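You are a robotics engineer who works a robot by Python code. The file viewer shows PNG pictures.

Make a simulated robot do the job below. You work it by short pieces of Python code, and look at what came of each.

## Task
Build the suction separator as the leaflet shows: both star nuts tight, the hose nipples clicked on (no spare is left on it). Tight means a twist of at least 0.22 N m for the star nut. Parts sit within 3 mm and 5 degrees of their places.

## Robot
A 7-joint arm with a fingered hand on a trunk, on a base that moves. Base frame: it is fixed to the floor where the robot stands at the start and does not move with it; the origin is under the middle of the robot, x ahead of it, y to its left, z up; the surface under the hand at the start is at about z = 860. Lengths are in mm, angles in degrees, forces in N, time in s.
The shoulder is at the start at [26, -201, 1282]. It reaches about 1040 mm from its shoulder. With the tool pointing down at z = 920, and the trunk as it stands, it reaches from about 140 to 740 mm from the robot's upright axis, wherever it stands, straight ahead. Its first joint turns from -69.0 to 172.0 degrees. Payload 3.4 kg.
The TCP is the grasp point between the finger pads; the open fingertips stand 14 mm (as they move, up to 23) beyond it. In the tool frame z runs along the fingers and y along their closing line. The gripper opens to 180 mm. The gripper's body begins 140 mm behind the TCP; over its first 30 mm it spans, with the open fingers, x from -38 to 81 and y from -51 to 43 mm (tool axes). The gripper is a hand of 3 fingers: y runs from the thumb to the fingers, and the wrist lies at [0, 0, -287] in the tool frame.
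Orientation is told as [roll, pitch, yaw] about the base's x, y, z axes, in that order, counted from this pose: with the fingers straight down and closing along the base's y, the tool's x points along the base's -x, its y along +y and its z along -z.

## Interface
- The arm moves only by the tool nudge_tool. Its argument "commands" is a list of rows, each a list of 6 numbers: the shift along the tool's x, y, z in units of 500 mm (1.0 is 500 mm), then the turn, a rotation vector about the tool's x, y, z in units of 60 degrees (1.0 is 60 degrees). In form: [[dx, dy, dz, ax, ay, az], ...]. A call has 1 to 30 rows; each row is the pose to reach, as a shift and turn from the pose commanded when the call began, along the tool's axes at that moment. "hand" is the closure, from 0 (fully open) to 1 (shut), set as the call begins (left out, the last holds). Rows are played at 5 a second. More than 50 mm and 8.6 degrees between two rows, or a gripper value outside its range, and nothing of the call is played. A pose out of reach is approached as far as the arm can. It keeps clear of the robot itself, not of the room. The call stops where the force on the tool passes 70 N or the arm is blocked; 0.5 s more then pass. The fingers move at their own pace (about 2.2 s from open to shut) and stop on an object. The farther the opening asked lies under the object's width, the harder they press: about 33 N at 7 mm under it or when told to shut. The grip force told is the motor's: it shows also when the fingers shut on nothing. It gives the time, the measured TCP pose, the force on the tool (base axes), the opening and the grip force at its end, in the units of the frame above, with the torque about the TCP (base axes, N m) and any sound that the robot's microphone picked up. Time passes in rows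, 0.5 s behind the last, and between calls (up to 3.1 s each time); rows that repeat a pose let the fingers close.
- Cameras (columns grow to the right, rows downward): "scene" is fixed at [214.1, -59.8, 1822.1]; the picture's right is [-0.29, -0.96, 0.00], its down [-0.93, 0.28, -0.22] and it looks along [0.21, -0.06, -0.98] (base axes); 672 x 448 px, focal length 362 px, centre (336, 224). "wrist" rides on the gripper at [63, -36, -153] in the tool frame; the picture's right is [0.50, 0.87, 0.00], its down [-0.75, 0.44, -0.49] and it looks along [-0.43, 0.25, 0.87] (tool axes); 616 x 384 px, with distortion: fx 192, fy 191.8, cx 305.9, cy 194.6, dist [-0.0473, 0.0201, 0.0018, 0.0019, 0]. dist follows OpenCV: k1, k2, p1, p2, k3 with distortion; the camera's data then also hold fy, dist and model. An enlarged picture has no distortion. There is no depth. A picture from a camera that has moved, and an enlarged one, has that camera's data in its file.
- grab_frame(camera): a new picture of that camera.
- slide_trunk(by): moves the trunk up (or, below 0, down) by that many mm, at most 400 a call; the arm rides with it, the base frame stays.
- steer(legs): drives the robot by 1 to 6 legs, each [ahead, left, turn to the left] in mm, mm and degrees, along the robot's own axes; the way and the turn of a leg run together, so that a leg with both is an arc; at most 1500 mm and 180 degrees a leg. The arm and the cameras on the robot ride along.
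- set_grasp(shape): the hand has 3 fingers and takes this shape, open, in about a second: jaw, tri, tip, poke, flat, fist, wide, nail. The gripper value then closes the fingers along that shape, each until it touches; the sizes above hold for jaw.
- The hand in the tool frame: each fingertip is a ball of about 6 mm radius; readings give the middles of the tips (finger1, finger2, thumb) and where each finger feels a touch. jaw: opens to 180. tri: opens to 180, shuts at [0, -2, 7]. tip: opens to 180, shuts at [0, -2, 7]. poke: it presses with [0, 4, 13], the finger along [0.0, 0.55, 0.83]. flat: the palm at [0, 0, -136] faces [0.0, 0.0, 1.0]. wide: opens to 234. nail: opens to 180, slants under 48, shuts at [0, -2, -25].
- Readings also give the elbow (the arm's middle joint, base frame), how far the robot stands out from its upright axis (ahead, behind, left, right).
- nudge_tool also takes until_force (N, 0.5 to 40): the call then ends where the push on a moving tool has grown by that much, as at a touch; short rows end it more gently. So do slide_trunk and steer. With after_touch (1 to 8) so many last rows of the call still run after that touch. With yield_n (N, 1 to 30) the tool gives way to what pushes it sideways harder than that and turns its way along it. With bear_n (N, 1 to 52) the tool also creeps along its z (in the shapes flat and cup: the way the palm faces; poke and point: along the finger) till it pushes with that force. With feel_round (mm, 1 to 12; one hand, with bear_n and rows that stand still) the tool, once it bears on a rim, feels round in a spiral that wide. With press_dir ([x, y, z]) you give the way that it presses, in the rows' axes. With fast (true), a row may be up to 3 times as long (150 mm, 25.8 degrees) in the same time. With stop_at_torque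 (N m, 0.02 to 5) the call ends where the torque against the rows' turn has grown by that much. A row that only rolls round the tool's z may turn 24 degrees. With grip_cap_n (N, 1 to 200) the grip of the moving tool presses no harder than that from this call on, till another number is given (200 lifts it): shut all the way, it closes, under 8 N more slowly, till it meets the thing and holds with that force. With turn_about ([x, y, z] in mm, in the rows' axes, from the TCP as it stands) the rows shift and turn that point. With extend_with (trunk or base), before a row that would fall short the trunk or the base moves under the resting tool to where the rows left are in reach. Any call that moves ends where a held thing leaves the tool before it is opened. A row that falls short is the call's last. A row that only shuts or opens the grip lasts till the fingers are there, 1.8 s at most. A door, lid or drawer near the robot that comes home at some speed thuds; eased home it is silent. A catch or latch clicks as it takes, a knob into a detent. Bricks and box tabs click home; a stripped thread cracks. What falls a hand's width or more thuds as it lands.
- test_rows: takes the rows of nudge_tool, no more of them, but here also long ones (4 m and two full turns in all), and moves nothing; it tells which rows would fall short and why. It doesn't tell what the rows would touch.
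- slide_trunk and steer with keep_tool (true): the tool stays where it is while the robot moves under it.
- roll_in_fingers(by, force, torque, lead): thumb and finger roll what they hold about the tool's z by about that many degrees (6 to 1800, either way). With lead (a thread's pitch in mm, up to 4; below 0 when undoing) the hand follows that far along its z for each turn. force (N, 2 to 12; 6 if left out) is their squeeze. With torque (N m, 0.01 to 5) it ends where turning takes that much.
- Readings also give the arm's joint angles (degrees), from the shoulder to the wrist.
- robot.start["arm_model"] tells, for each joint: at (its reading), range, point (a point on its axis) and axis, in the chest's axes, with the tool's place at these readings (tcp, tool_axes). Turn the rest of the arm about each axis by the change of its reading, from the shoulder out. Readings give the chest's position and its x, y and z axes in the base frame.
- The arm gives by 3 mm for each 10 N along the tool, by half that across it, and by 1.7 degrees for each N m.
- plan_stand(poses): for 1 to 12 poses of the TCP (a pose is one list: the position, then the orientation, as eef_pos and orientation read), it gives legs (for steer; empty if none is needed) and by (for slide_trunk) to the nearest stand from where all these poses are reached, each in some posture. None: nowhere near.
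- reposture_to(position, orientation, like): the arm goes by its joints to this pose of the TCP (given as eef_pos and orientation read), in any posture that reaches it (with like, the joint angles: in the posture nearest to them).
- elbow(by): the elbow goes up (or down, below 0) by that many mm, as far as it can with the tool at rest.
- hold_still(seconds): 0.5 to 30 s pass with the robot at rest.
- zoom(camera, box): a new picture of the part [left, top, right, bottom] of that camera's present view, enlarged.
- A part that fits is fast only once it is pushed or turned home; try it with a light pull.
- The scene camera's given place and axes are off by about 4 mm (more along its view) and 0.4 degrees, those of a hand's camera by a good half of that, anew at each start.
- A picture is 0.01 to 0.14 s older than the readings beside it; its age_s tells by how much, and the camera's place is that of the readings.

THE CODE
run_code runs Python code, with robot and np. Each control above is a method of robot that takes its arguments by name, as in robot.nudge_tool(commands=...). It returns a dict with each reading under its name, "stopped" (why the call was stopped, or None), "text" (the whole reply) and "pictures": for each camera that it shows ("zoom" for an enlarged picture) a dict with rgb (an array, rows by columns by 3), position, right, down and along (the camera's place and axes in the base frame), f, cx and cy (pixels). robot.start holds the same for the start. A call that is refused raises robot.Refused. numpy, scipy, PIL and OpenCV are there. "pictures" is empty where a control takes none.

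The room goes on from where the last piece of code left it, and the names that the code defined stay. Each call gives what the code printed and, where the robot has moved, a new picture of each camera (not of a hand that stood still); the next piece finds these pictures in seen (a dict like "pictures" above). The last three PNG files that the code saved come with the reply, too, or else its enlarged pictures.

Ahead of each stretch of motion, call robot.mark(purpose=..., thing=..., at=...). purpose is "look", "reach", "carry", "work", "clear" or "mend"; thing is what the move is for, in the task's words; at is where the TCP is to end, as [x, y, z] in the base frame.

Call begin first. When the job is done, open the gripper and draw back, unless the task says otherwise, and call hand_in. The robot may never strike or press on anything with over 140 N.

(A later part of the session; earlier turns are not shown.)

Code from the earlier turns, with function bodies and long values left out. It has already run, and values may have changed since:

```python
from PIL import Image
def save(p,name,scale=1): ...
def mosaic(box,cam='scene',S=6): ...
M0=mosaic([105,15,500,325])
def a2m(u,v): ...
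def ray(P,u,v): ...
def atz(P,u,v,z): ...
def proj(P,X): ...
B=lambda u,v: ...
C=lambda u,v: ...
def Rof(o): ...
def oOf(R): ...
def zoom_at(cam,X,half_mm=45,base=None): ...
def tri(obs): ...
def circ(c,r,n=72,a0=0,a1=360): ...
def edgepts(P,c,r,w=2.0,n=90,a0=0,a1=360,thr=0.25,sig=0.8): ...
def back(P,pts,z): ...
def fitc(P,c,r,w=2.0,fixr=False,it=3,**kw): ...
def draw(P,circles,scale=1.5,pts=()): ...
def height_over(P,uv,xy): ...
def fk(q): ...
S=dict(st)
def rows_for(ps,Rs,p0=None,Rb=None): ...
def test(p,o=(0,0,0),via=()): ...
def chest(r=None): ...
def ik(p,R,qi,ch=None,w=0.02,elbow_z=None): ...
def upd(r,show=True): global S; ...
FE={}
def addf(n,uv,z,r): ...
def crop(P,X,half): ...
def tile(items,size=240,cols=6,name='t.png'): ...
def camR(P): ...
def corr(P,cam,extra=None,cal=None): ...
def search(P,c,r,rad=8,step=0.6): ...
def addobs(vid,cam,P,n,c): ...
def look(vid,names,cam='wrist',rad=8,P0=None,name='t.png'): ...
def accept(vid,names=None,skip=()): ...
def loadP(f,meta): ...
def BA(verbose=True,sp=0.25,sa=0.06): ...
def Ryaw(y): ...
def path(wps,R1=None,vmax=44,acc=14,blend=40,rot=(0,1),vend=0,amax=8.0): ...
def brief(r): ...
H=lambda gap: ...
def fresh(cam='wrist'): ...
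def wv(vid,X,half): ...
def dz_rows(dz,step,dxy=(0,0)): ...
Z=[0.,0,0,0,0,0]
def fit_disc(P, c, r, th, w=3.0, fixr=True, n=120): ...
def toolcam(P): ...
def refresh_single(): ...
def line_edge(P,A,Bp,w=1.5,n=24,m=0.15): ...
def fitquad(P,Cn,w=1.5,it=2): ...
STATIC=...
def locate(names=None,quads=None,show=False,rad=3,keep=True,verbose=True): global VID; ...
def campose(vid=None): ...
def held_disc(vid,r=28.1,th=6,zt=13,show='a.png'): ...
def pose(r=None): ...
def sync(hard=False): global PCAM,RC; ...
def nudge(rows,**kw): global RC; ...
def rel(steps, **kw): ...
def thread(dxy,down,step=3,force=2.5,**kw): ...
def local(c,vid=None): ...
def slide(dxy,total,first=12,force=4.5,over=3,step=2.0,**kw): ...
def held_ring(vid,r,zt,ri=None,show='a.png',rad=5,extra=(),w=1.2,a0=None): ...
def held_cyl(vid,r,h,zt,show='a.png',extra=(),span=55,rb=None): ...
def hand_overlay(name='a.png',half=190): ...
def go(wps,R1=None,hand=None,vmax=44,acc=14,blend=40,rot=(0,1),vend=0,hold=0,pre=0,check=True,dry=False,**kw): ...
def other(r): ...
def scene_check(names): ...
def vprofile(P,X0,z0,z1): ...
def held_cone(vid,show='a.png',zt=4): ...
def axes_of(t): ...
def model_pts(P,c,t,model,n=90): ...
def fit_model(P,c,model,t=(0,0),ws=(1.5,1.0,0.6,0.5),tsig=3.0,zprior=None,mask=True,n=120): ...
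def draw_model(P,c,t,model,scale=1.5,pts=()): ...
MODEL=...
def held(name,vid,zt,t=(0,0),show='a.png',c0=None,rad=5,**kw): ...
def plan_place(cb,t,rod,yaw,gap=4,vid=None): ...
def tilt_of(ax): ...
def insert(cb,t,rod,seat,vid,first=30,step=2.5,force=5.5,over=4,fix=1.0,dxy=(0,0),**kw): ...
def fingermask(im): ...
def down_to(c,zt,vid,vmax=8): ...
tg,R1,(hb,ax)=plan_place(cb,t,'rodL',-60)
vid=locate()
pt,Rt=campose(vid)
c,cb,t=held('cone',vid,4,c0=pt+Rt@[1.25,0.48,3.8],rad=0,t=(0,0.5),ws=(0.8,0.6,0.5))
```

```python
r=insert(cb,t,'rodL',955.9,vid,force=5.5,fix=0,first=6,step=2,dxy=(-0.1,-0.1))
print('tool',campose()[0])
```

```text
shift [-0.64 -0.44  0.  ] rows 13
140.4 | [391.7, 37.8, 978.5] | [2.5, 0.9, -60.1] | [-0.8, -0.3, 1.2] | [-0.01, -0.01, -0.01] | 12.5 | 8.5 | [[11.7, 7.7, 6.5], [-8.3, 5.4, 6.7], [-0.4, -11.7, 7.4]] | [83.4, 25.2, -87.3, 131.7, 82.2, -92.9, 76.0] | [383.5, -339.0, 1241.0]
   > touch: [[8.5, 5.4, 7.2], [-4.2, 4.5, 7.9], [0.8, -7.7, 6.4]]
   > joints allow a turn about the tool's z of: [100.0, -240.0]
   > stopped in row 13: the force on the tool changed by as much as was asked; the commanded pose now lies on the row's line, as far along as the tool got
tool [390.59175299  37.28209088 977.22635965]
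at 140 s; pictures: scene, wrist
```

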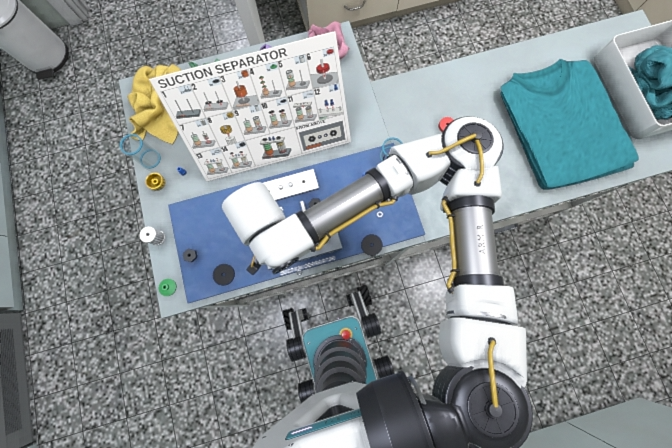

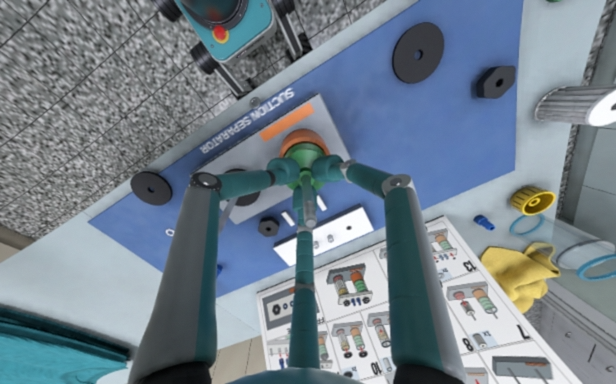

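```python
g=FE['greenL'][0];p0,_=pose()
for yaw in (-60,-30):
    go([[p0[0],p0[1],1095],[g[0]+5,g[1]-30,1030],[g[0],g[1],881]],Ryaw(yaw),vmax=40,acc=12,blend=[40,70],rot=(0.3,0.9),dry=True)
for ez in (1150,1200,1250):
    q,e,js=ik([g[0],g[1],881],Ryaw(-60),np.array(S['joint angles']),elbow_z=ez,w=0.002);print(q.round(0),round(e,1),js[3].round(0))
```

```text
17 would fall short: row 15, 16, 17 (row 15: joint 2 at its end (1 is at the shoulder); short by 10.0 mm and 0.0 degrees; no clear posture reaches the last pose from here; it does with the base 71.0 mm ahead and 71.0 to the left; it does with the tool turned by [13.0, 8.0, 0.0] degrees about the base axes; with extend_with the robot looks for a place from which the rows are in reach)
fingertips at the last pose, as now bent (base frame): [[377.0, 372.0, 873.0], [384.0, 355.0, 873.0], [367.0, 354.0, 873.0]]
17 would fall short: row 15, 16, 17 (row 15: joint 2 at its end (1 is at the shoulder); short by 10.0 mm and 1.0 degrees; no clear posture reaches the last pose from here; it does with the base 71.0 mm ahead and 71.0 to the left; it does with the tool turned by [7.0, 13.0, 0.0] degrees about the base axes; with extend_with the robot looks for a place from which the rows are in reach)
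fingertips at the last pose, as now bent (base frame): [[370.0, 371.0, 873.0], [386.0, 360.0, 873.0], [371.0, 350.0, 873.0]]
[ 71. -23. -92.  78.  70. -91.  71.] 4.3 [ 347.  -17. 1167.]
[ 75. -23. -95.  78.  75. -87.  72.] 4.2 [ 354.  -17. 1187.]
[ 78. -23. -98.  79.  79. -84.  73.] 4.8 [ 359.  -17. 1206.]
at 140 s; pictures: scene, wrist
```

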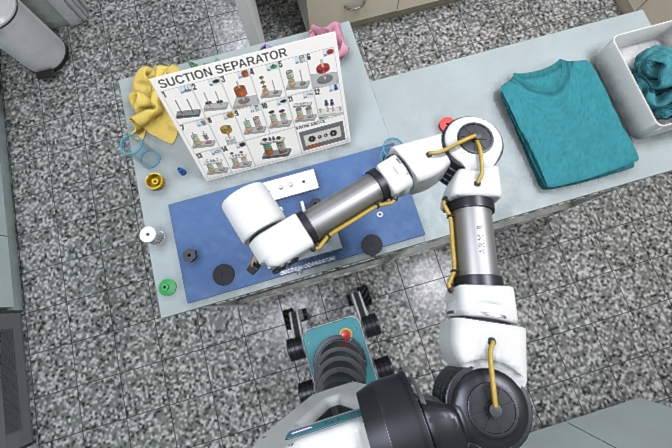

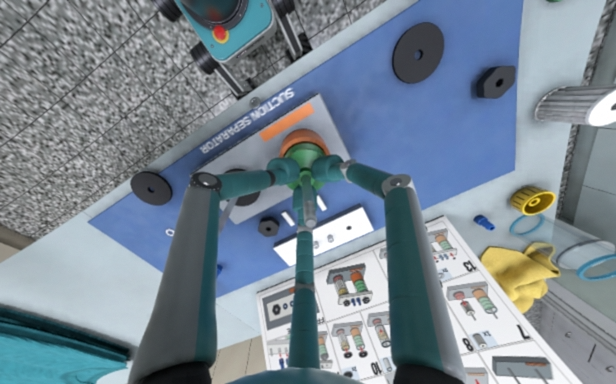

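```python
robot.mark(purpose='clear',thing='second green cone',at=[391,39,1075])
r=go([[p0[0],p0[1],1078]],Ryaw(-60),hand=H(36),vmax=36,acc=12,pre=1,rot=(0.5,1))
robot.mark(purpose='reach',thing='third green cone',at=[float(g[0]),float(g[1]),881])
r=other(robot.steer(legs=[[0,100,0]]))
PRI=[3,3,1,.3,.3,.3]
vid=locate(keep=False,rad=6)
```

```text
143.1 | [389.8, 39.5, 1077.2] | [-0.1, -0.1, -59.9] | [0.0, 0.1, 0.2] | [-0.03, -0.05, -0.01] | 34.5 | 0.1 | [[21.4, 11.9, 7.3], [-21.6, 12.1, 6.9], [-0.4, -23.5, 7.8]] | [92.5, 22.6, -77.5, 128.4, 99.1, -99.6, 76.7] | [389.3, -317.3, 1304.6]
   > joints allow a turn about the tool's z of: [100.0, -250.0]
144.9 | [389.7, 141.0, 1076.4] | [0.0, -0.1, -60.1] | [0.7, -0.2, 0.8] | [-0.02, -0.02, 0.0] | 34.5 | 0.0 | [[21.4, 11.9, 7.3], [-21.6, 12.1, 6.9], [-0.4, -23.5, 7.8]] | [92.5, 22.5, -77.6, 128.3, 99.1, -99.7, 76.7] | [390.7, -221.7, 1304.5]
   base [0.4, 97.5, 0.1] chest [8.9, 99.1, 1287.4] [-393.0, 149.0]
w25 [ 0.15 -0.88 -0.28 -0.03 -0.01 -0.06] {'rodL': 0.1, 'plateHR': 0.2, 'greenL': 0.2, 'yellow': 0.1, 'filter': 0.3}
at 145 s; pictures: scene, wrist, 678_zoom.png, 679_zoom.png, 680_zoom.png
```

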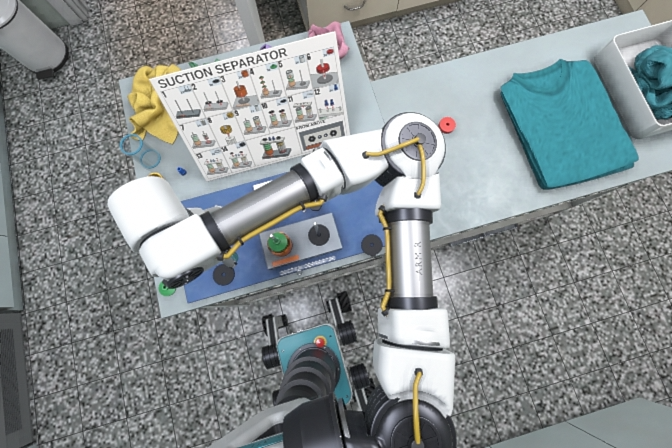

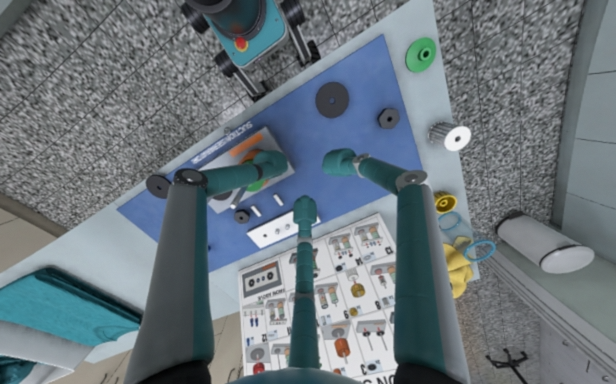

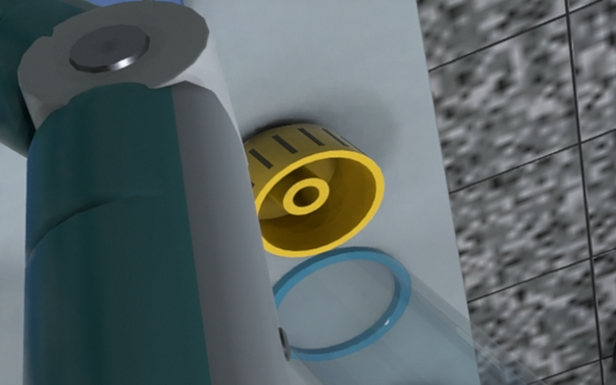

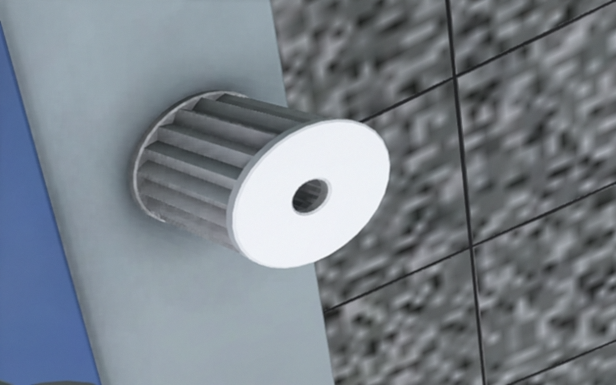

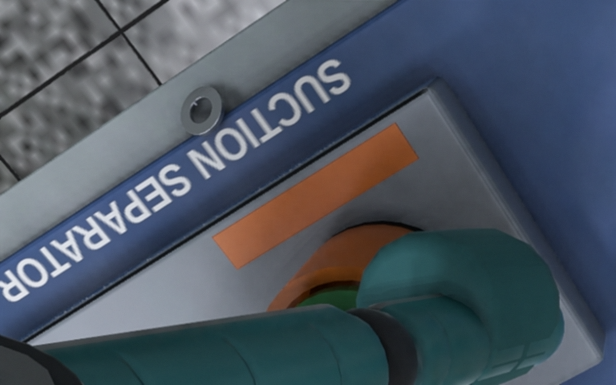

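```python
PRI=[0.7,0.7,0.7,0.1,0.1,0.1]
r=go([[g[0]+3,g[1]-20,1010],[g[0],g[1],898]],Ryaw(-60),vmax=40,acc=12,blend=70)
vid=locate();c,cb,t=held('cone',vid,0,c0=g,tsig=0.1,show='b.png')
assert np.linalg.norm(c-g)<3
r=down_to(c,3.6,vid)
r=nudge([Z],hand=H(4),grip_cap_n=8)
robot.mark(purpose='carry',thing='third green cone',at=[391,40,996])
STATIC.remove('greenL')
r=rel([[0,0,z] for z in (4,12,22)])
c,cb,t=held('cone',None,4)
```

```text
147.7 | [376.5, 355.9, 897.9] | [0.0, -0.1, -60.1] | [-0.2, -0.2, -0.8] | [0.01, -0.04, -0.01] | 34.5 | 0.1 | [[21.4, 11.9, 7.3], [-21.6, 12.1, 6.9], [-0.4, -23.5, 7.8]] | [80.3, -8.9, -96.7, 98.7, 78.7, -87.0, 78.6] | [391.5, -9.7, 1214.2]
   > joints allow a turn about the tool's z of: [100.0, -250.0]
w26 [-0.3   0.05 -1.07 -0.03 -0.02  0.01] {'nipL': 0.4, 'greenL': 0.4, 'yellow': 0.6, 'filter': 0.7}
cone top [ 2.64  0.94 19.46] [375.91 358.76 877.9 ] bot [375.92 358.76 859.9 ] tilt [ 0.   -0.01] sd [0.05 0.03 0.16 0.08 0.08] {'0/4.6': (120, 0.02), '0/7.95': (114, 0.01), '-8.8/7.95': (46, 0.05), '-14/22.9': (82, -0.0), '-18/22.9': (34, -0.04)} tool [376.43 356.04 897.36] [ -0.11  -0.07 -60.1 ]
149.0 | [374.7, 359.8, 882.5] | [0.0, -0.1, -60.1] | [0.0, 0.5, -0.4] | [0.01, 0.01, -0.01] | 34.5 | 0.2 | [[21.4, 11.9, 7.3], [-21.6, 12.1, 6.9], [-0.4, -23.5, 7.8]] | [79.0, -9.6, -98.0, 97.3, 77.4, -86.0, 78.3] | [392.2, -3.8, 1202.3]
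   > joints allow a turn about the tool's z of: [110.0, -250.0]
150.4 | [374.8, 359.6, 883.0] | [0.1, -0.1, -60.1] | [1.2, 0.3, 1.2] | [0.05, -0.01, 0.0] | 10.5 | 8.2 | [[11.9, 6.9, 6.7], [-10.9, 6.0, 6.1], [0.6, -8.7, 6.8]] | [79.0, -9.6, -98.0, 97.4, 77.3, -86.0, 78.4] | [392.2, -3.8, 1202.3]
   > mean force: [0.05, -0.22, 0.3]
   > touch: [[9.3, 6.5, 7.6], [-6.9, 7.4, 9.4], [0.2, -4.0, 7.0]]
   > joints allow a turn about the tool's z of: [110.0, -250.0]
151.6 | [376.5, 359.7, 903.4] | [0.1, 0.0, -60.1] | [-0.2, 0.2, -0.5] | [0.0, -0.02, 0.02] | 10.5 | 8.1 | [[11.9, 6.9, 6.7], [-10.9, 6.0, 6.1], [0.6, -8.7, 6.8]] | [80.4, -9.5, -95.9, 98.4, 79.0, -87.7, 78.7] | [394.8, -10.1, 1215.5]
   > touch: [[7.8, 6.5, 7.0], [-7.2, 6.4, 7.8], [0.9, -4.0, 6.3]]
   > joints allow a turn about the tool's z of: [100.0, -250.0]
cone top [-0.25  4.09  3.68] [379.14 363.16 899.44] bot [378.34 362.86 881.46] tilt [-0.96  2.57] sd [0.08 0.05 0.19 0.21 0.15] {'0/4.6': (113, 0.03), '0/7.95': (48, 0.02), '-8.8/7.95': (14, 0.08), '-14/22.9': (42, -0.03), '-18/22.9': (27, -0.01)} tool [375.47 361.35 903.12] [-3.000e-02 -1.300e-01 -6.007e+01]
at 152 s; pictures: scene, wrist, b.png, a.png
```

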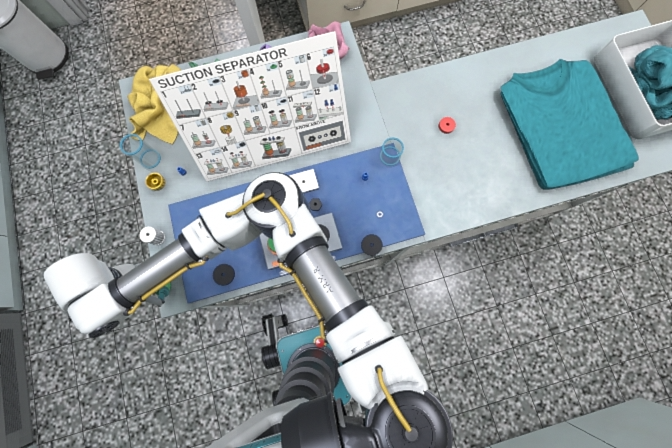

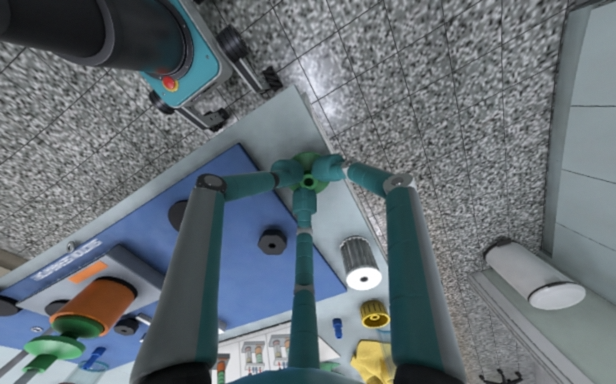

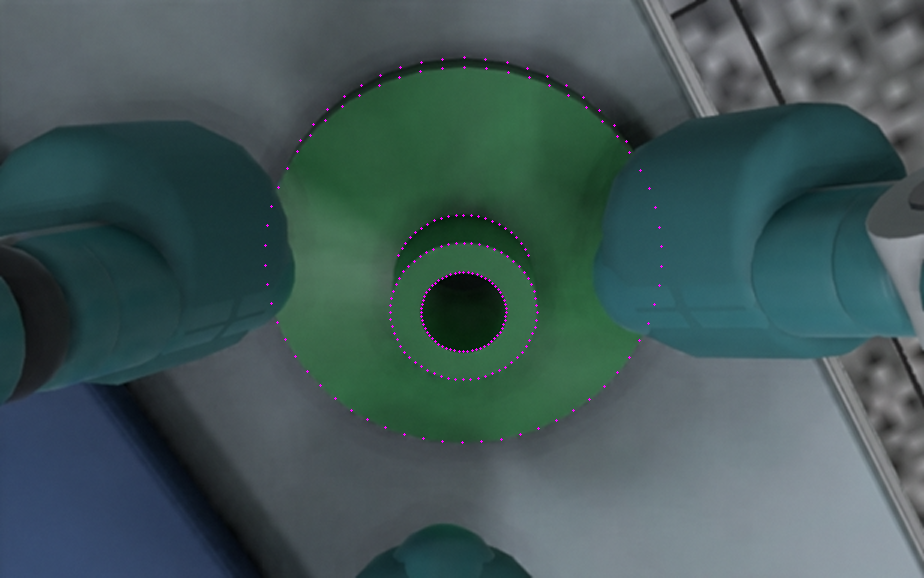

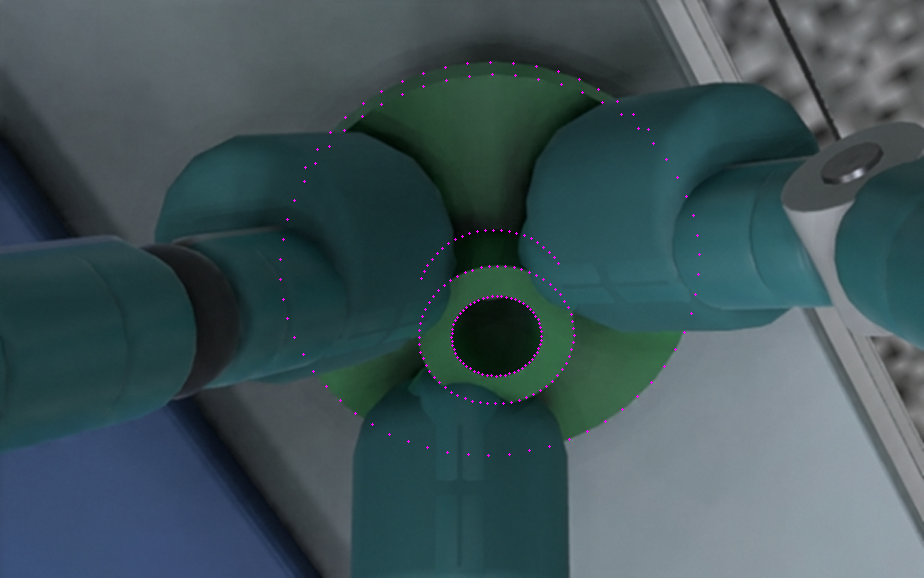

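```python
tg,R1,(hb,ax)=plan_place(cb,t,'rodL',-60)
r=go([[378,330,1030],tg+[0,45,42],tg+[0,0,22],tg],R1,vmax=36,acc=9,blend=[70,25,12],rot=(0,0.8))
vid=locate();c,cb,t=held('cone',vid,4,c0=campose(vid)[0]+campose(vid)[1]@(hb+18*ax),t=tilt_of(campose(vid)[1]@ax));print(FE['rodL'][0]-cb)
```

```text
155.6 | [386.3, 40.1, 1064.4] | [2.6, -0.6, -60.2] | [-0.6, -0.2, -1.4] | [0.01, 0.0, 0.03] | 9.3 | 8.5 | [[11.8, 8.4, 7.5], [-11.2, 6.9, 7.0], [0.3, -6.5, 7.0]] | [92.5, 40.1, -79.0, 140.2, 97.3, -96.7, 70.5] | [339.8, -326.2, 1303.7]
   > touch: [[8.1, 7.5, 6.8], [-6.9, 6.9, 6.8], [1.0, -3.0, 7.0]]
   > joints allow a turn about the tool's z of: [100.0, -240.0]
w27 [-0.12  0.34 -0.88 -0.06  0.04  0.08] {'rodR': 0.7, 'plateHL': 0.4, 'nipR': 0.4, 'nipL': 0.3, 'yellow': 0.3, 'filter': 0.5, 'lab0': 0.7, 'lab1': 0.4, 'lab2': 0.5, 'lab3': 0.1}
cone top [-0.31  4.61  3.93] [ 389.55   40.77 1061.24] bot [ 389.87   40.83 1043.25] tilt [ 0.16 -1.01] sd [0.08 0.04 0.19 0.23 0.16] {'0/4.6': (106, 0.03), '0/7.95': (48, 0.02), '-8.8/7.95': (15, 0.07), '-14/22.9': (44, -0.02), '-18/22.9': (26, -0.03)} tool [ 385.23   38.69 1064.96] [  2.56  -0.49 -60.17]
[ 1.01760767 -1.0608616  -5.18445218]
at 156 s; pictures: scene, wrist, a.png
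```

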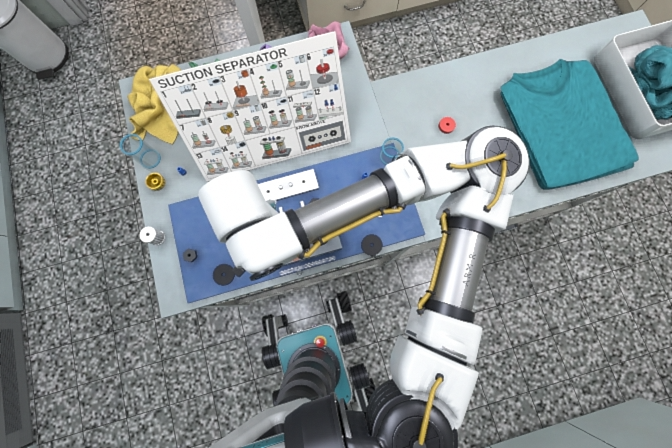

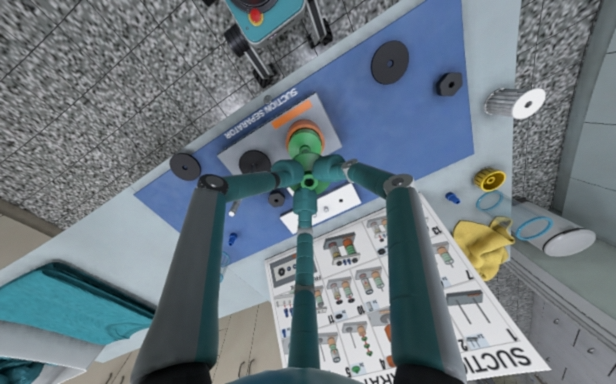

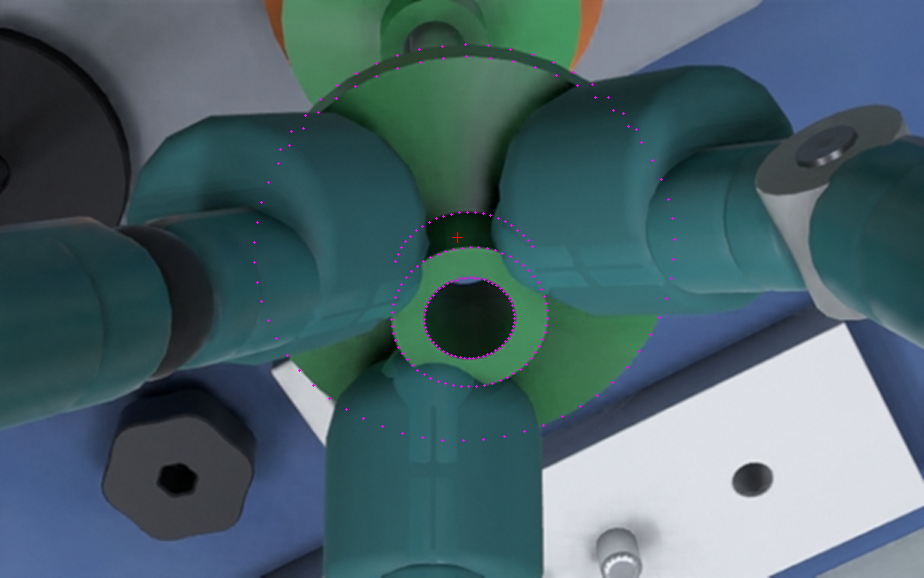

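```python
HL=local(c,vid)
r=insert(cb,t,'rodL',973.9,vid,force=5.5,fix=0.5,first=30,step=2.5,dxy=(-0.3,-0.1))
def after(name,rod,seat):
    global c,cb,t,vid
    vid=locate();pt,Rt=campose(vid)
    c,cb,t=held(name,vid,0,c0=pt+Rt@HL,rad=0,ws=(0.9,0.6,0.5));print('offset',(FE[rod][0]-cb).round(2),'above seat',round(cb[2]-seat,1))
after('cone','rodL',973.9)
```

```text
shift [ 0.91 -1.13  0.04] rows 21
159.1 | [386.9, 36.5, 1039.9] | [2.2, -0.1, -60.1] | [-0.8, 0.0, 0.9] | [0.01, -0.02, 0.0] | 10.5 | 7.4 | [[12.0, 7.3, 6.4], [-9.3, 7.2, 6.2], [0.3, -6.5, 7.0]] | [89.5, 40.9, -81.0, 140.2, 93.4, -95.5, 69.3] | [337.2, -327.6, 1287.2]
   > touch: [[8.4, 7.0, 6.6], [-5.7, 6.5, 7.0], [0.8, -4.4, 8.9]]
   > joints allow a turn about the tool's z of: [100.0, -240.0]
   > stopped in row 15: the force on the tool changed by as much as was asked; the commanded pose now lies on the row's line, as far along as the tool got
w28 [-0.11 -1.1  -0.65  0.02  0.01 -0.02] {'rodL': 0.5, 'plateHL': 0.2, 'nipR': 0.3, 'nipL': 0.1, 'yellow': 0.2, 'filter': 0.3}
cone top [0.27 4.38 3.41] [ 391.11   38.89 1036.43] bot [ 391.44   39.19 1018.44] tilt [ 0.95 -1.06] sd [0.09 0.05 0.2  0.23 0.16] {'0/4.6': (109, 0.04), '0/7.95': (50, 0.03), '-8.8/7.95': (17, 0.02), '-14/22.9': (44, -0.03), '-18/22.9': (22, -0.02)} tool [ 387.34   36.41 1039.67] [  2.16  -0.   -60.14]
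offset [-0.56  0.57 19.63] above seat 44.5
at 159 s; pictures: scene, wrist, a.png
```

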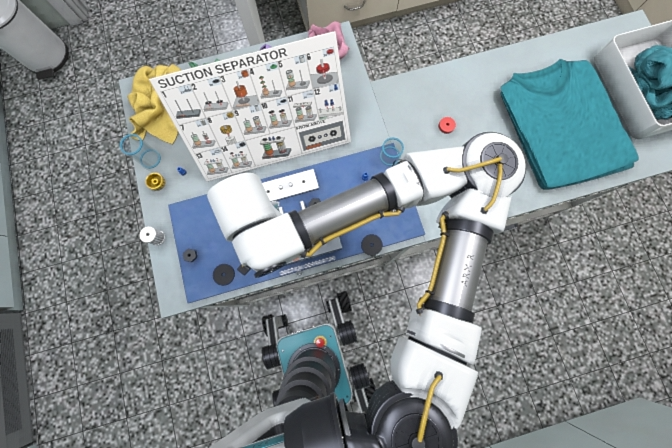

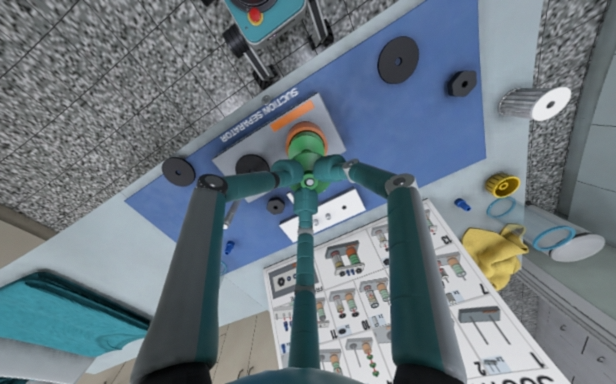

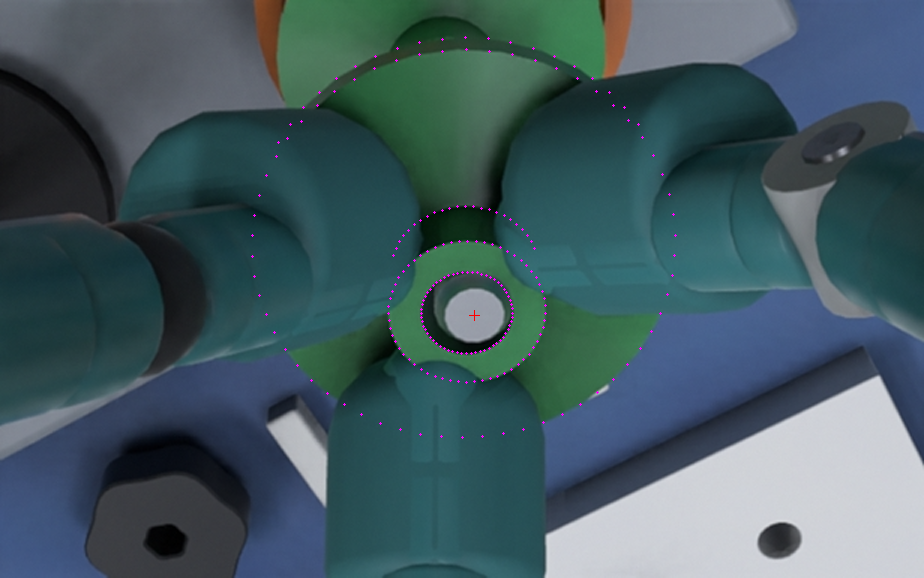

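```python
r=insert(cb,t,'rodL',973.9,vid,force=5.5,fix=0,first=6,step=2)
print('tool',campose()[0],'expected',973.9+21.4)
```

```text
shift [-0.56  0.57  0.  ] rows 12
162.6 | [387.0, 37.4, 994.8] | [2.3, -0.2, -60.2] | [-1.1, 1.0, 5.5] | [0.01, 0.01, -0.02] | 10.9 | 8.2 | [[12.0, 7.3, 6.4], [-9.3, 7.2, 6.2], [0.3, -6.5, 7.0]] | [84.7, 41.0, -85.2, 140.7, 85.2, -93.6, 69.3] | [333.2, -329.6, 1255.5]
   > touch: [[8.3, 7.5, 7.3], [-7.3, 6.8, 8.8], [2.1, -4.9, 9.9]]
   > joints allow a turn about the tool's z of: [100.0, -240.0]
tool [386.61973748  37.76842506 995.20147576] expected 995.3
at 163 s; pictures: scene, wrist
```

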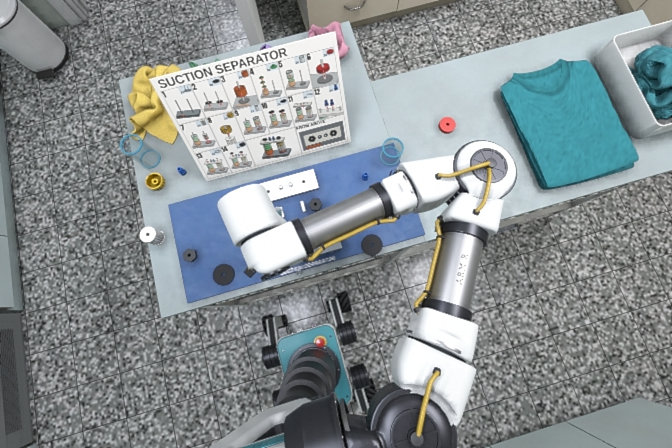

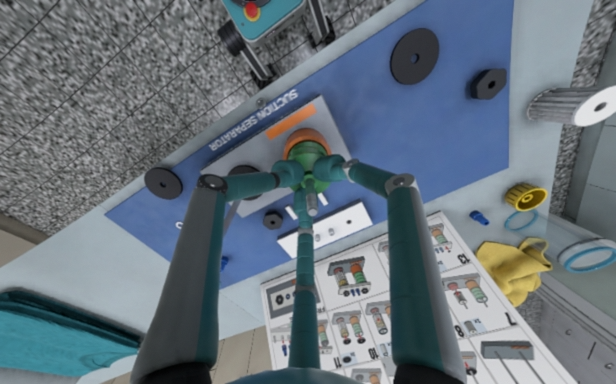

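```python
BA(sp=0.6,sa=0.1,verbose=['rodL','rodR','red','filter','yellow'])
M0c=corr(M0,'scene')
cb_=fitc(M0c,atz(M0c,*C(611,545),868),28.2,w=2,fixr=True)[0];print(cb_,height_over(M0c,C(628,495),cb_[:2]))
g=np.array([cb_[0],cb_[1],928.]);p0,_=pose()
robot.mark(purpose='clear',thing='third green cone',at=[387,38,1075])
r=go([[p0[0],p0[1],1108],[500,-200,1085],[g[0],g[1],1020],[g[0],g[1],957]],Ryaw(-60),hand=H(76),vmax=42,acc=12,blend=[45,100,40],rot=(0.3,0.9),pre=1)
robot.mark(purpose='reach',thing='short clear tube',at=[float(g[0]),float(g[1]),912])
vid=locate();P=wv(vid,g-[0,0,20],52);save(P,'a.png',2)
```

```text
cost 44.7 nobs 211
scene [ 3.96  2.28  1.49 -0.32 -0.62 -0.24] [0.89 1.09 2.   0.06 0.05 0.04]
wrist [ 0.83 -0.46 -1.16 -0.    0.18 -0.16] [0.41 1.09 1.73 0.05 0.04 0.05]
w22 [ 0.4  -0.9   0.76  0.05 -0.03 -0.01]
w23 [ 0.14  0.34  0.07 -0.04 -0.01  0.  ]
w24 [ 1.06 -1.08 -0.11  0.07 -0.01  0.02]
w26 [-0.15  0.17 -0.58 -0.07 -0.02  0.01]
w27 [-0.16  0.35 -0.72 -0.07  0.03  0.07]
w28 [-0.15 -0.98 -0.46  0.02  0.   -0.04]
filter [514.38 360.03 913.11] [0.49 0.46 2.05] [0.05 0.09 0.04 0.03 0.02 0.03 0.04 0.06 0.04 0.02]
red [ 596.92 -498.73  873.83] [0.47 0.45 2.1 ] [0.06 0.08 0.05 0.01 0.   0.02]
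rodL [ 391.05   40.08 1038.23] [0.4  0.39 2.01] [0.07 0.04 0.03 0.04 0.02 0.01 0.07 0.05]
rodR [ 390.23  -59.91 1038.21] [0.4  0.39 2.01] [0.03 0.02 0.08 0.06 0.03 0.03 0.06 0.01 0.04 0.03]
yellow [666.47 330.05 879.59] [0.5  0.43 2.07] [0.1  0.11 0.01 0.04 0.02 0.05 0.04 0.06 0.04 0.04 0.06 0.08 0.02 0.04
 0.04 0.06 0.07 0.01]
[ 555.36153893 -314.07562517  868.        ] [ 555.32786092 -314.1217929   923.77428385]
169.1 | [557.3, -314.5, 953.8] | [0.0, -0.1, -59.8] | [0.8, 0.3, -0.1] | [0.03, 0.04, 0.0] | 75.5 | 0.0 | [[38.8, 22.8, 7.2], [-38.7, 22.1, 7.3], [-0.3, -44.7, 7.8]] | [79.9, 65.7, -82.1, 102.2, 84.7, -88.8, 6.1] | [209.1, -437.9, 1256.6]
   > joints allow a turn about the tool's z of: [160.0, -170.0]
w29 [ 0.15 -0.56 -0.39  0.05  0.02 -0.  ] {'nipR': 0.1}
at 169 s; pictures: scene, wrist, a.png
```

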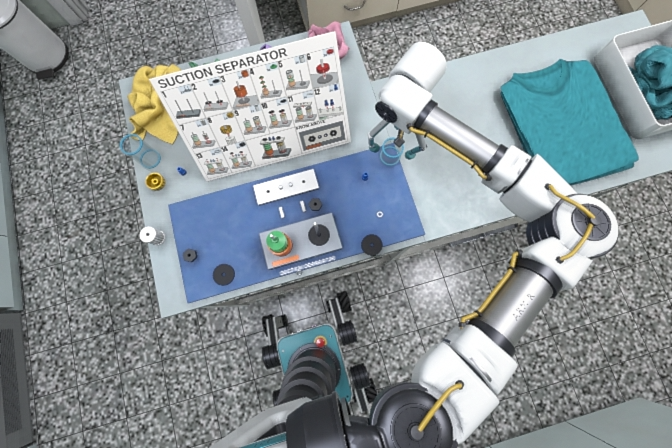

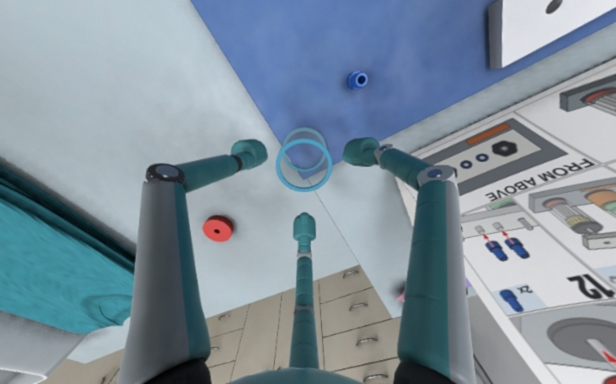

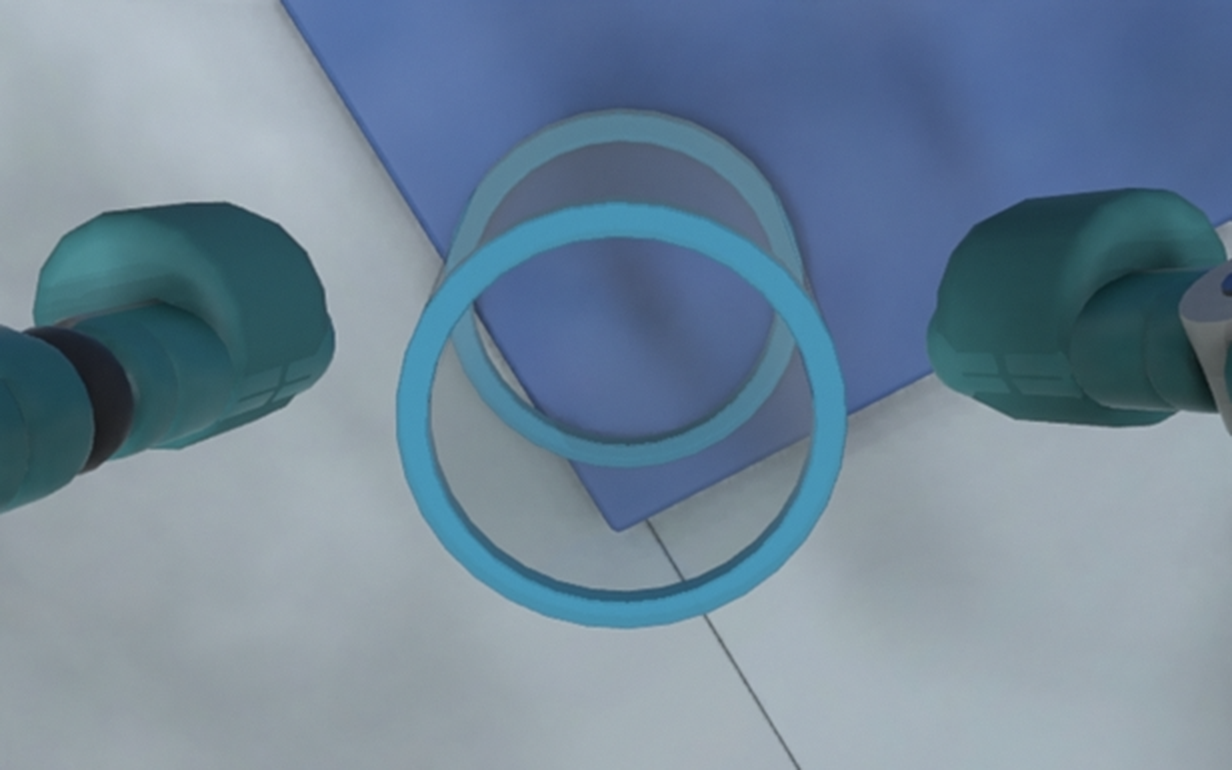

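```python
def ringm(z,ro=28.25,ri=24.15,th=3): return [(z,ro,'far'),(z-th,ro,'near'),(z,ri,'near'),(z-th,ri,'far')]
ct=search(P,np.array([555.3,-314.1,926.]),28.2,rad=4)
for th in (2,2.5,3):
    ct,t,info,sd=fit_model(P,ct,ringm(0,th=th),tsig=0.01,ws=(1.2,0.8,0.5));print(th,ct.round(2),info)
c2,t,info,sd=fit_model(P,[ct[0],ct[1],871],ringm(0,th=2.5),tsig=0.01,ws=(1.5,1.0,0.6,0.5));print(c2.round(2),info)
Ps=corr(zoom_at('scene',ct,50,base=corr(fresh('scene'),'scene')),'scene')
c3,t,info,sd=fit_model(Ps,ct,ringm(0,th=2.5),tsig=0.01,zprior=(ct[2],0.01));print('scene',c3.round(2),info)
Image.fromarray(draw_model(P,ct,(0,0),ringm(0,th=2.5)+ringm(c2[2]-ct[2],th=2.5),scale=2)).save('a.png')
```

```text
2 [ 553.52 -312.43  928.47] {'0/28.25': (64, 0.06), '-2/28.25': (0, None), '0/24.15': (34, 0.01), '-2/24.15': (9, -0.32)}
2.5 [ 553.52 -312.45  928.38] {'0/28.25': (60, 0.1), '-2.5/28.25': (1, 0.12), '0/24.15': (34, -0.0), '-2.5/24.15': (51, -0.12)}
3 [ 553.49 -312.45  928.63] {'0/28.25': (63, 0.01), '-3/28.25': (1, 0.09), '0/24.15': (33, 0.01), '-3/24.15': (58, -0.02)}
[ 553.63 -312.76  872.39] {'0/28.25': (40, 0.07), '-2.5/28.25': (19, -0.03), '0/24.15': (0, None), '-2.5/24.15': (21, -0.14)}
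scene [ 553.73 -312.78  928.63] {'0/28.25': (14, 0.22), '-2.5/28.25': (1, 0.23), '0/24.15': (31, 0.09), '-2.5/24.15': (34, 0.02)}
at 169 s; pictures: a.png
```

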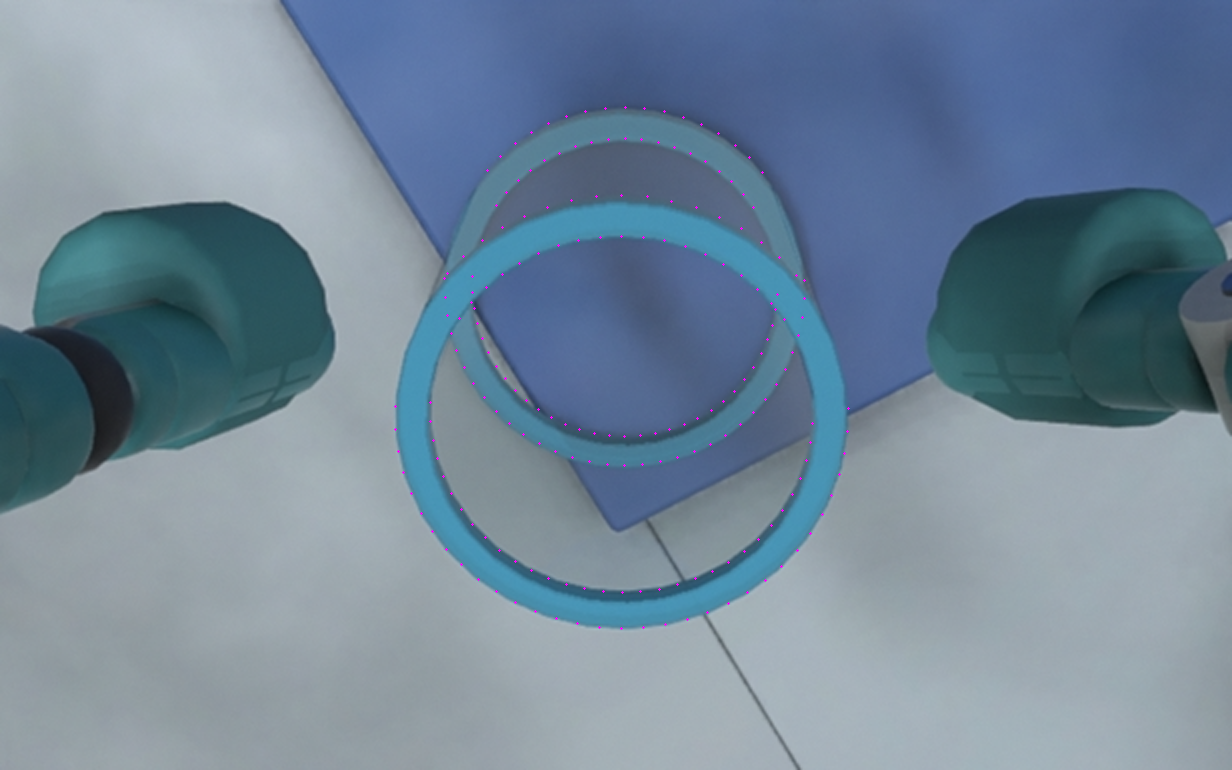

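```python
def tubem(h,ro=28.25,ri=24.15): return [(0,ro,'all'),(0,ri,'near'),(-3,ri,'far'),(-h+3,ri,'near'),(-h,ri,'far'),(-h+3,ro,'far')]
MODEL['tubeS']=dict(h=60,sr=28.25,half=52,m=tubem(60))
c,cb,t=held('tubeS',vid,0,c0=ct,rad=0,ws=(0.8,0.6,0.5),show='b.png')
r=down_to(c,-17,vid,vmax=14)
r=nudge([Z],hand=H(40),grip_cap_n=10)
robot.mark(purpose='carry',thing='short clear tube',at=[391,40,981])
r=rel([[0,0,z] for z in (4,12,22)])
c,cb,t=held('tubeS',None,-17,rad=4,ws=(1.2,0.8,0.6,0.5))
```

```text
tubeS top [ 2.74 -2.43 26.35] [ 553.76 -312.67  927.86] bot [ 554.18 -313.08  867.87] tilt [-0.4 -0.4] sd [0.06 0.05 0.14 0.07 0.06] {'0/28.25': (80, -0.01), '0/24.15': (28, 0.14), '-3/24.15': (58, -0.03), '-57/24.15': (2, 0.17), '-60/24.15': (23, -0.01), '-57/28.25': (39, 0.04)} tool [ 557.23 -313.8   954.22] [-0.000e+00 -5.000e-02 -5.992e+01]
170.9 | [553.3, -313.5, 912.5] | [0.1, 0.0, -59.8] | [-0.1, 0.7, -0.7] | [0.0, 0.02, 0.0] | 75.5 | 0.0 | [[38.8, 22.8, 7.2], [-38.7, 22.1, 7.3], [-0.3, -44.7, 7.8]] | [75.8, 65.5, -83.3, 101.9, 82.0, -84.4, 6.2] | [208.0, -438.9, 1243.4]
   > joints allow a turn about the tool's z of: [160.0, -170.0]
171.9 | [553.2, -313.6, 912.3] | [0.1, 0.0, -59.8] | [0.0, -0.6, -0.1] | [0.01, 0.0, 0.02] | 50.5 | 10.1 | [[28.1, 16.9, 6.9], [-28.2, 16.5, 6.8], [0.4, -29.1, 7.0]] | [75.8, 65.5, -83.3, 101.9, 82.0, -84.4, 6.2] | [208.0, -438.9, 1243.4]
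   > mean force: [-0.24, 0.11, 0.16]
   > touch: [[24.6, 15.4, 7.4], [-25.1, 14.9, 7.1], [-0.5, -25.8, 7.0]]
   > joints allow a turn about the tool's z of: [160.0, -170.0]
173.0 | [552.1, -314.5, 932.2] | [0.0, -0.1, -59.8] | [-0.3, -0.7, -0.2] | [-0.01, -0.01, 0.0] | 51.0 | 10.1 | [[28.1, 16.9, 6.9], [-28.2, 16.5, 6.8], [-0.2, -28.8, 7.6]] | [77.2, 65.9, -82.1, 102.6, 83.1, -86.7, 6.3] | [206.9, -435.8, 1248.1]
   > touch: [[24.9, 15.4, 6.8], [-23.9, 15.7, 6.5], [0.1, -25.7, 7.5]]
   > joints allow a turn about the tool's z of: [160.0, -170.0]
tubeS top [  0.24   2.9  -16.76] [ 554.84 -312.48  948.84] bot [ 554.32 -313.68  888.86] tilt [-1.15  0.5 ] sd [0.05 0.04 0.11 0.06 0.05] {'0/28.25': (80, -0.04), '0/24.15': (32, 0.05), '-3/24.15': (46, -0.06), '-57/24.15': (11, 0.2), '-60/24.15': (45, 0.0), '-57/28.25': (46, 0.1)} tool [ 552.46 -314.12  932.08] [ 6.000e-02  5.000e-02 -5.988e+01]
at 173 s; pictures: scene, wrist, b.png, a.png
```

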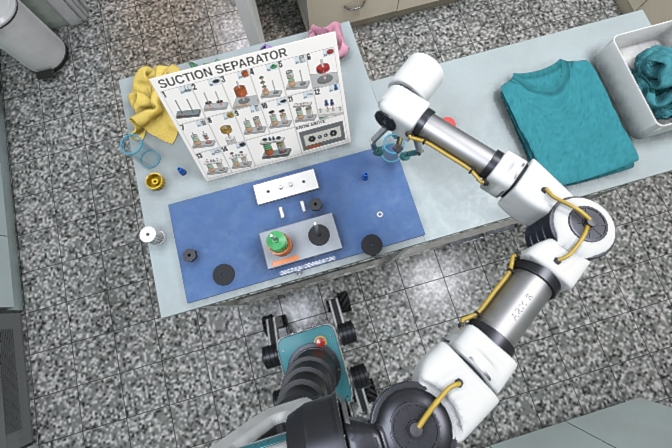

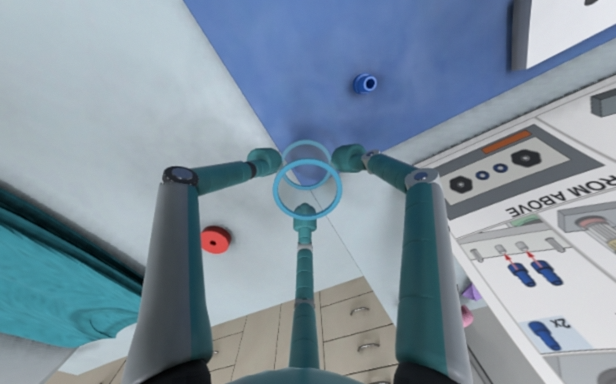

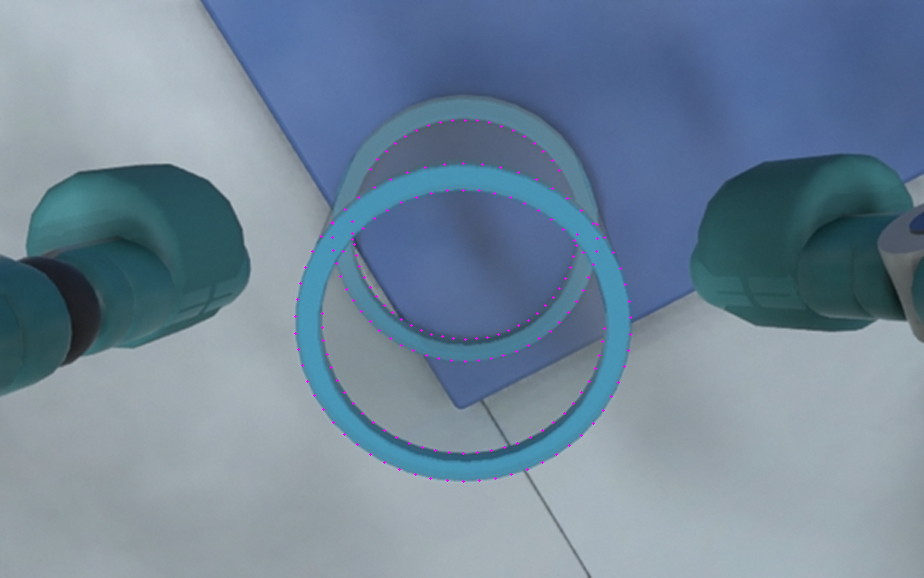

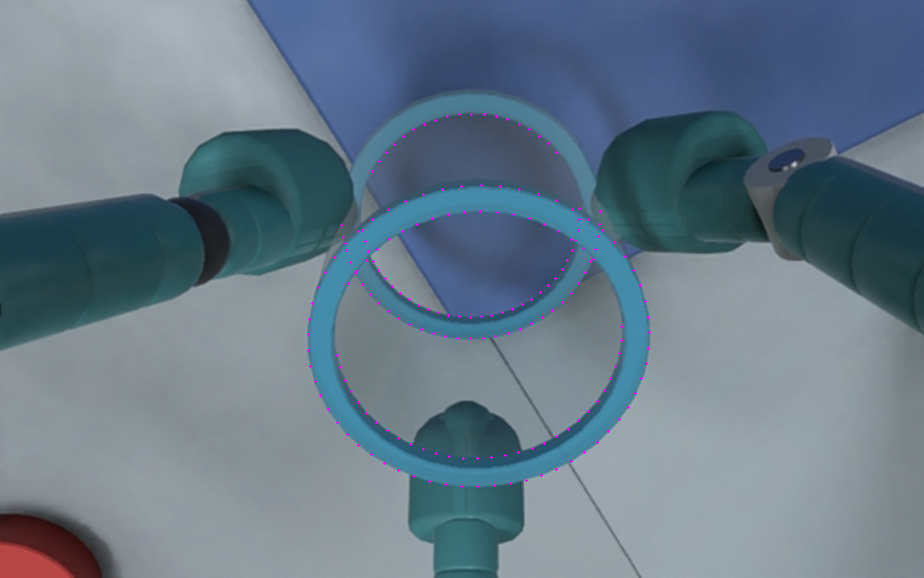

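```python
MODEL['tubeS']=dict(h=58.3,sr=28.25,half=52,m=tubem(58.3))
c,cb,t=held('tubeS',None,-17,c0=c,t=t,rad=0,ws=(0.9,0.6,0.5),show=None)
tg,R1,(hb,ax)=plan_place(cb,t,[391.05,40.08,980],-60,gap=5)
r=go([[535,-280,1070],[430,-40,1125],[tg[0],tg[1],1120],tg],R1,vmax=40,acc=9,blend=[80,50,22],rot=(0,0.7))
def reheld(name,h,**kw):
    global c,cb,t,vid,HL
    vid=locate();pt,Rt=campose(vid)
    c,cb,t=held(name,vid,0,c0=pt+Rt@(hb+h*ax),t=tilt_of(Rt@ax),**kw);HL=local(c,vid)
reheld('tubeS',58.3,rad=0,ws=(1.2,0.8,0.6,0.5));print(FE['rodL'][0]-cb)
```

```text
tubeS top [  0.33   2.84 -17.02] [ 554.75 -312.43  949.11] bot [ 553.59 -313.24  890.82] tilt [-0.79  1.13] sd [0.04 0.04 0.09 0.05 0.05] {'0/28.25': (90, -0.0), '0/24.15': (32, 0.07), '-3/24.15': (45, -0.04), '-55.3/24.15': (28, 0.01), '-58.3/24.15': (38, -0.02), '-55.3/28.25': (46, 0.01)} tool [ 552.46 -314.12  932.08] [ 6.000e-02  5.000e-02 -5.988e+01]
177.2 | [391.2, 39.2, 1027.3] | [1.2, -0.1, -60.2] | [-0.9, 0.1, -0.5] | [0.02, -0.03, 0.03] | 51.7 | 9.9 | [[28.1, 16.9, 6.9], [-28.2, 16.5, 6.8], [0.0, -30.3, 6.9]] | [87.9, 40.0, -82.1, 139.1, 91.6, -95.6, 68.9] | [337.5, -322.4, 1275.3]
   > touch: [[24.8, 14.6, 7.0], [-25.4, 14.7, 7.0], [0.0, -26.1, 6.9]]
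   > joints allow a turn about the tool's z of: [100.0, -240.0]
w30 [ 0.34 -0.57 -0.67 -0.03 -0.1  -0.03] {'rodL': 0.4, 'rodR': 0.4, 'plateHL': 0.5, 'nipR': 0.6, 'nipL': 0.1, 'yellow': 0.3, 'filter': 0.4}
tubeS top [ 1.000e-02  2.320e+00 -1.712e+01] [ 392.12   40.11 1043.45] bot [392.56  40.9  985.15] tilt [ 0.78 -0.43] sd [0.06 0.05 0.12 0.06 0.05] {'0/28.25': (97, -0.01), '0/24.15': (23, 0.17), '-3/24.15': (32, -0.04), '-55.3/24.15': (1, 0.06), '-58.3/24.15': (40, -0.01), '-55.3/28.25': (43, -0.01)} tool [ 390.44   39.11 1026.28] [ 1.230e+00 -6.000e-02 -6.005e+01]
[-1.51217781 -0.82179621 53.076776  ]
at 177 s; pictures: scene, wrist, a.png
```

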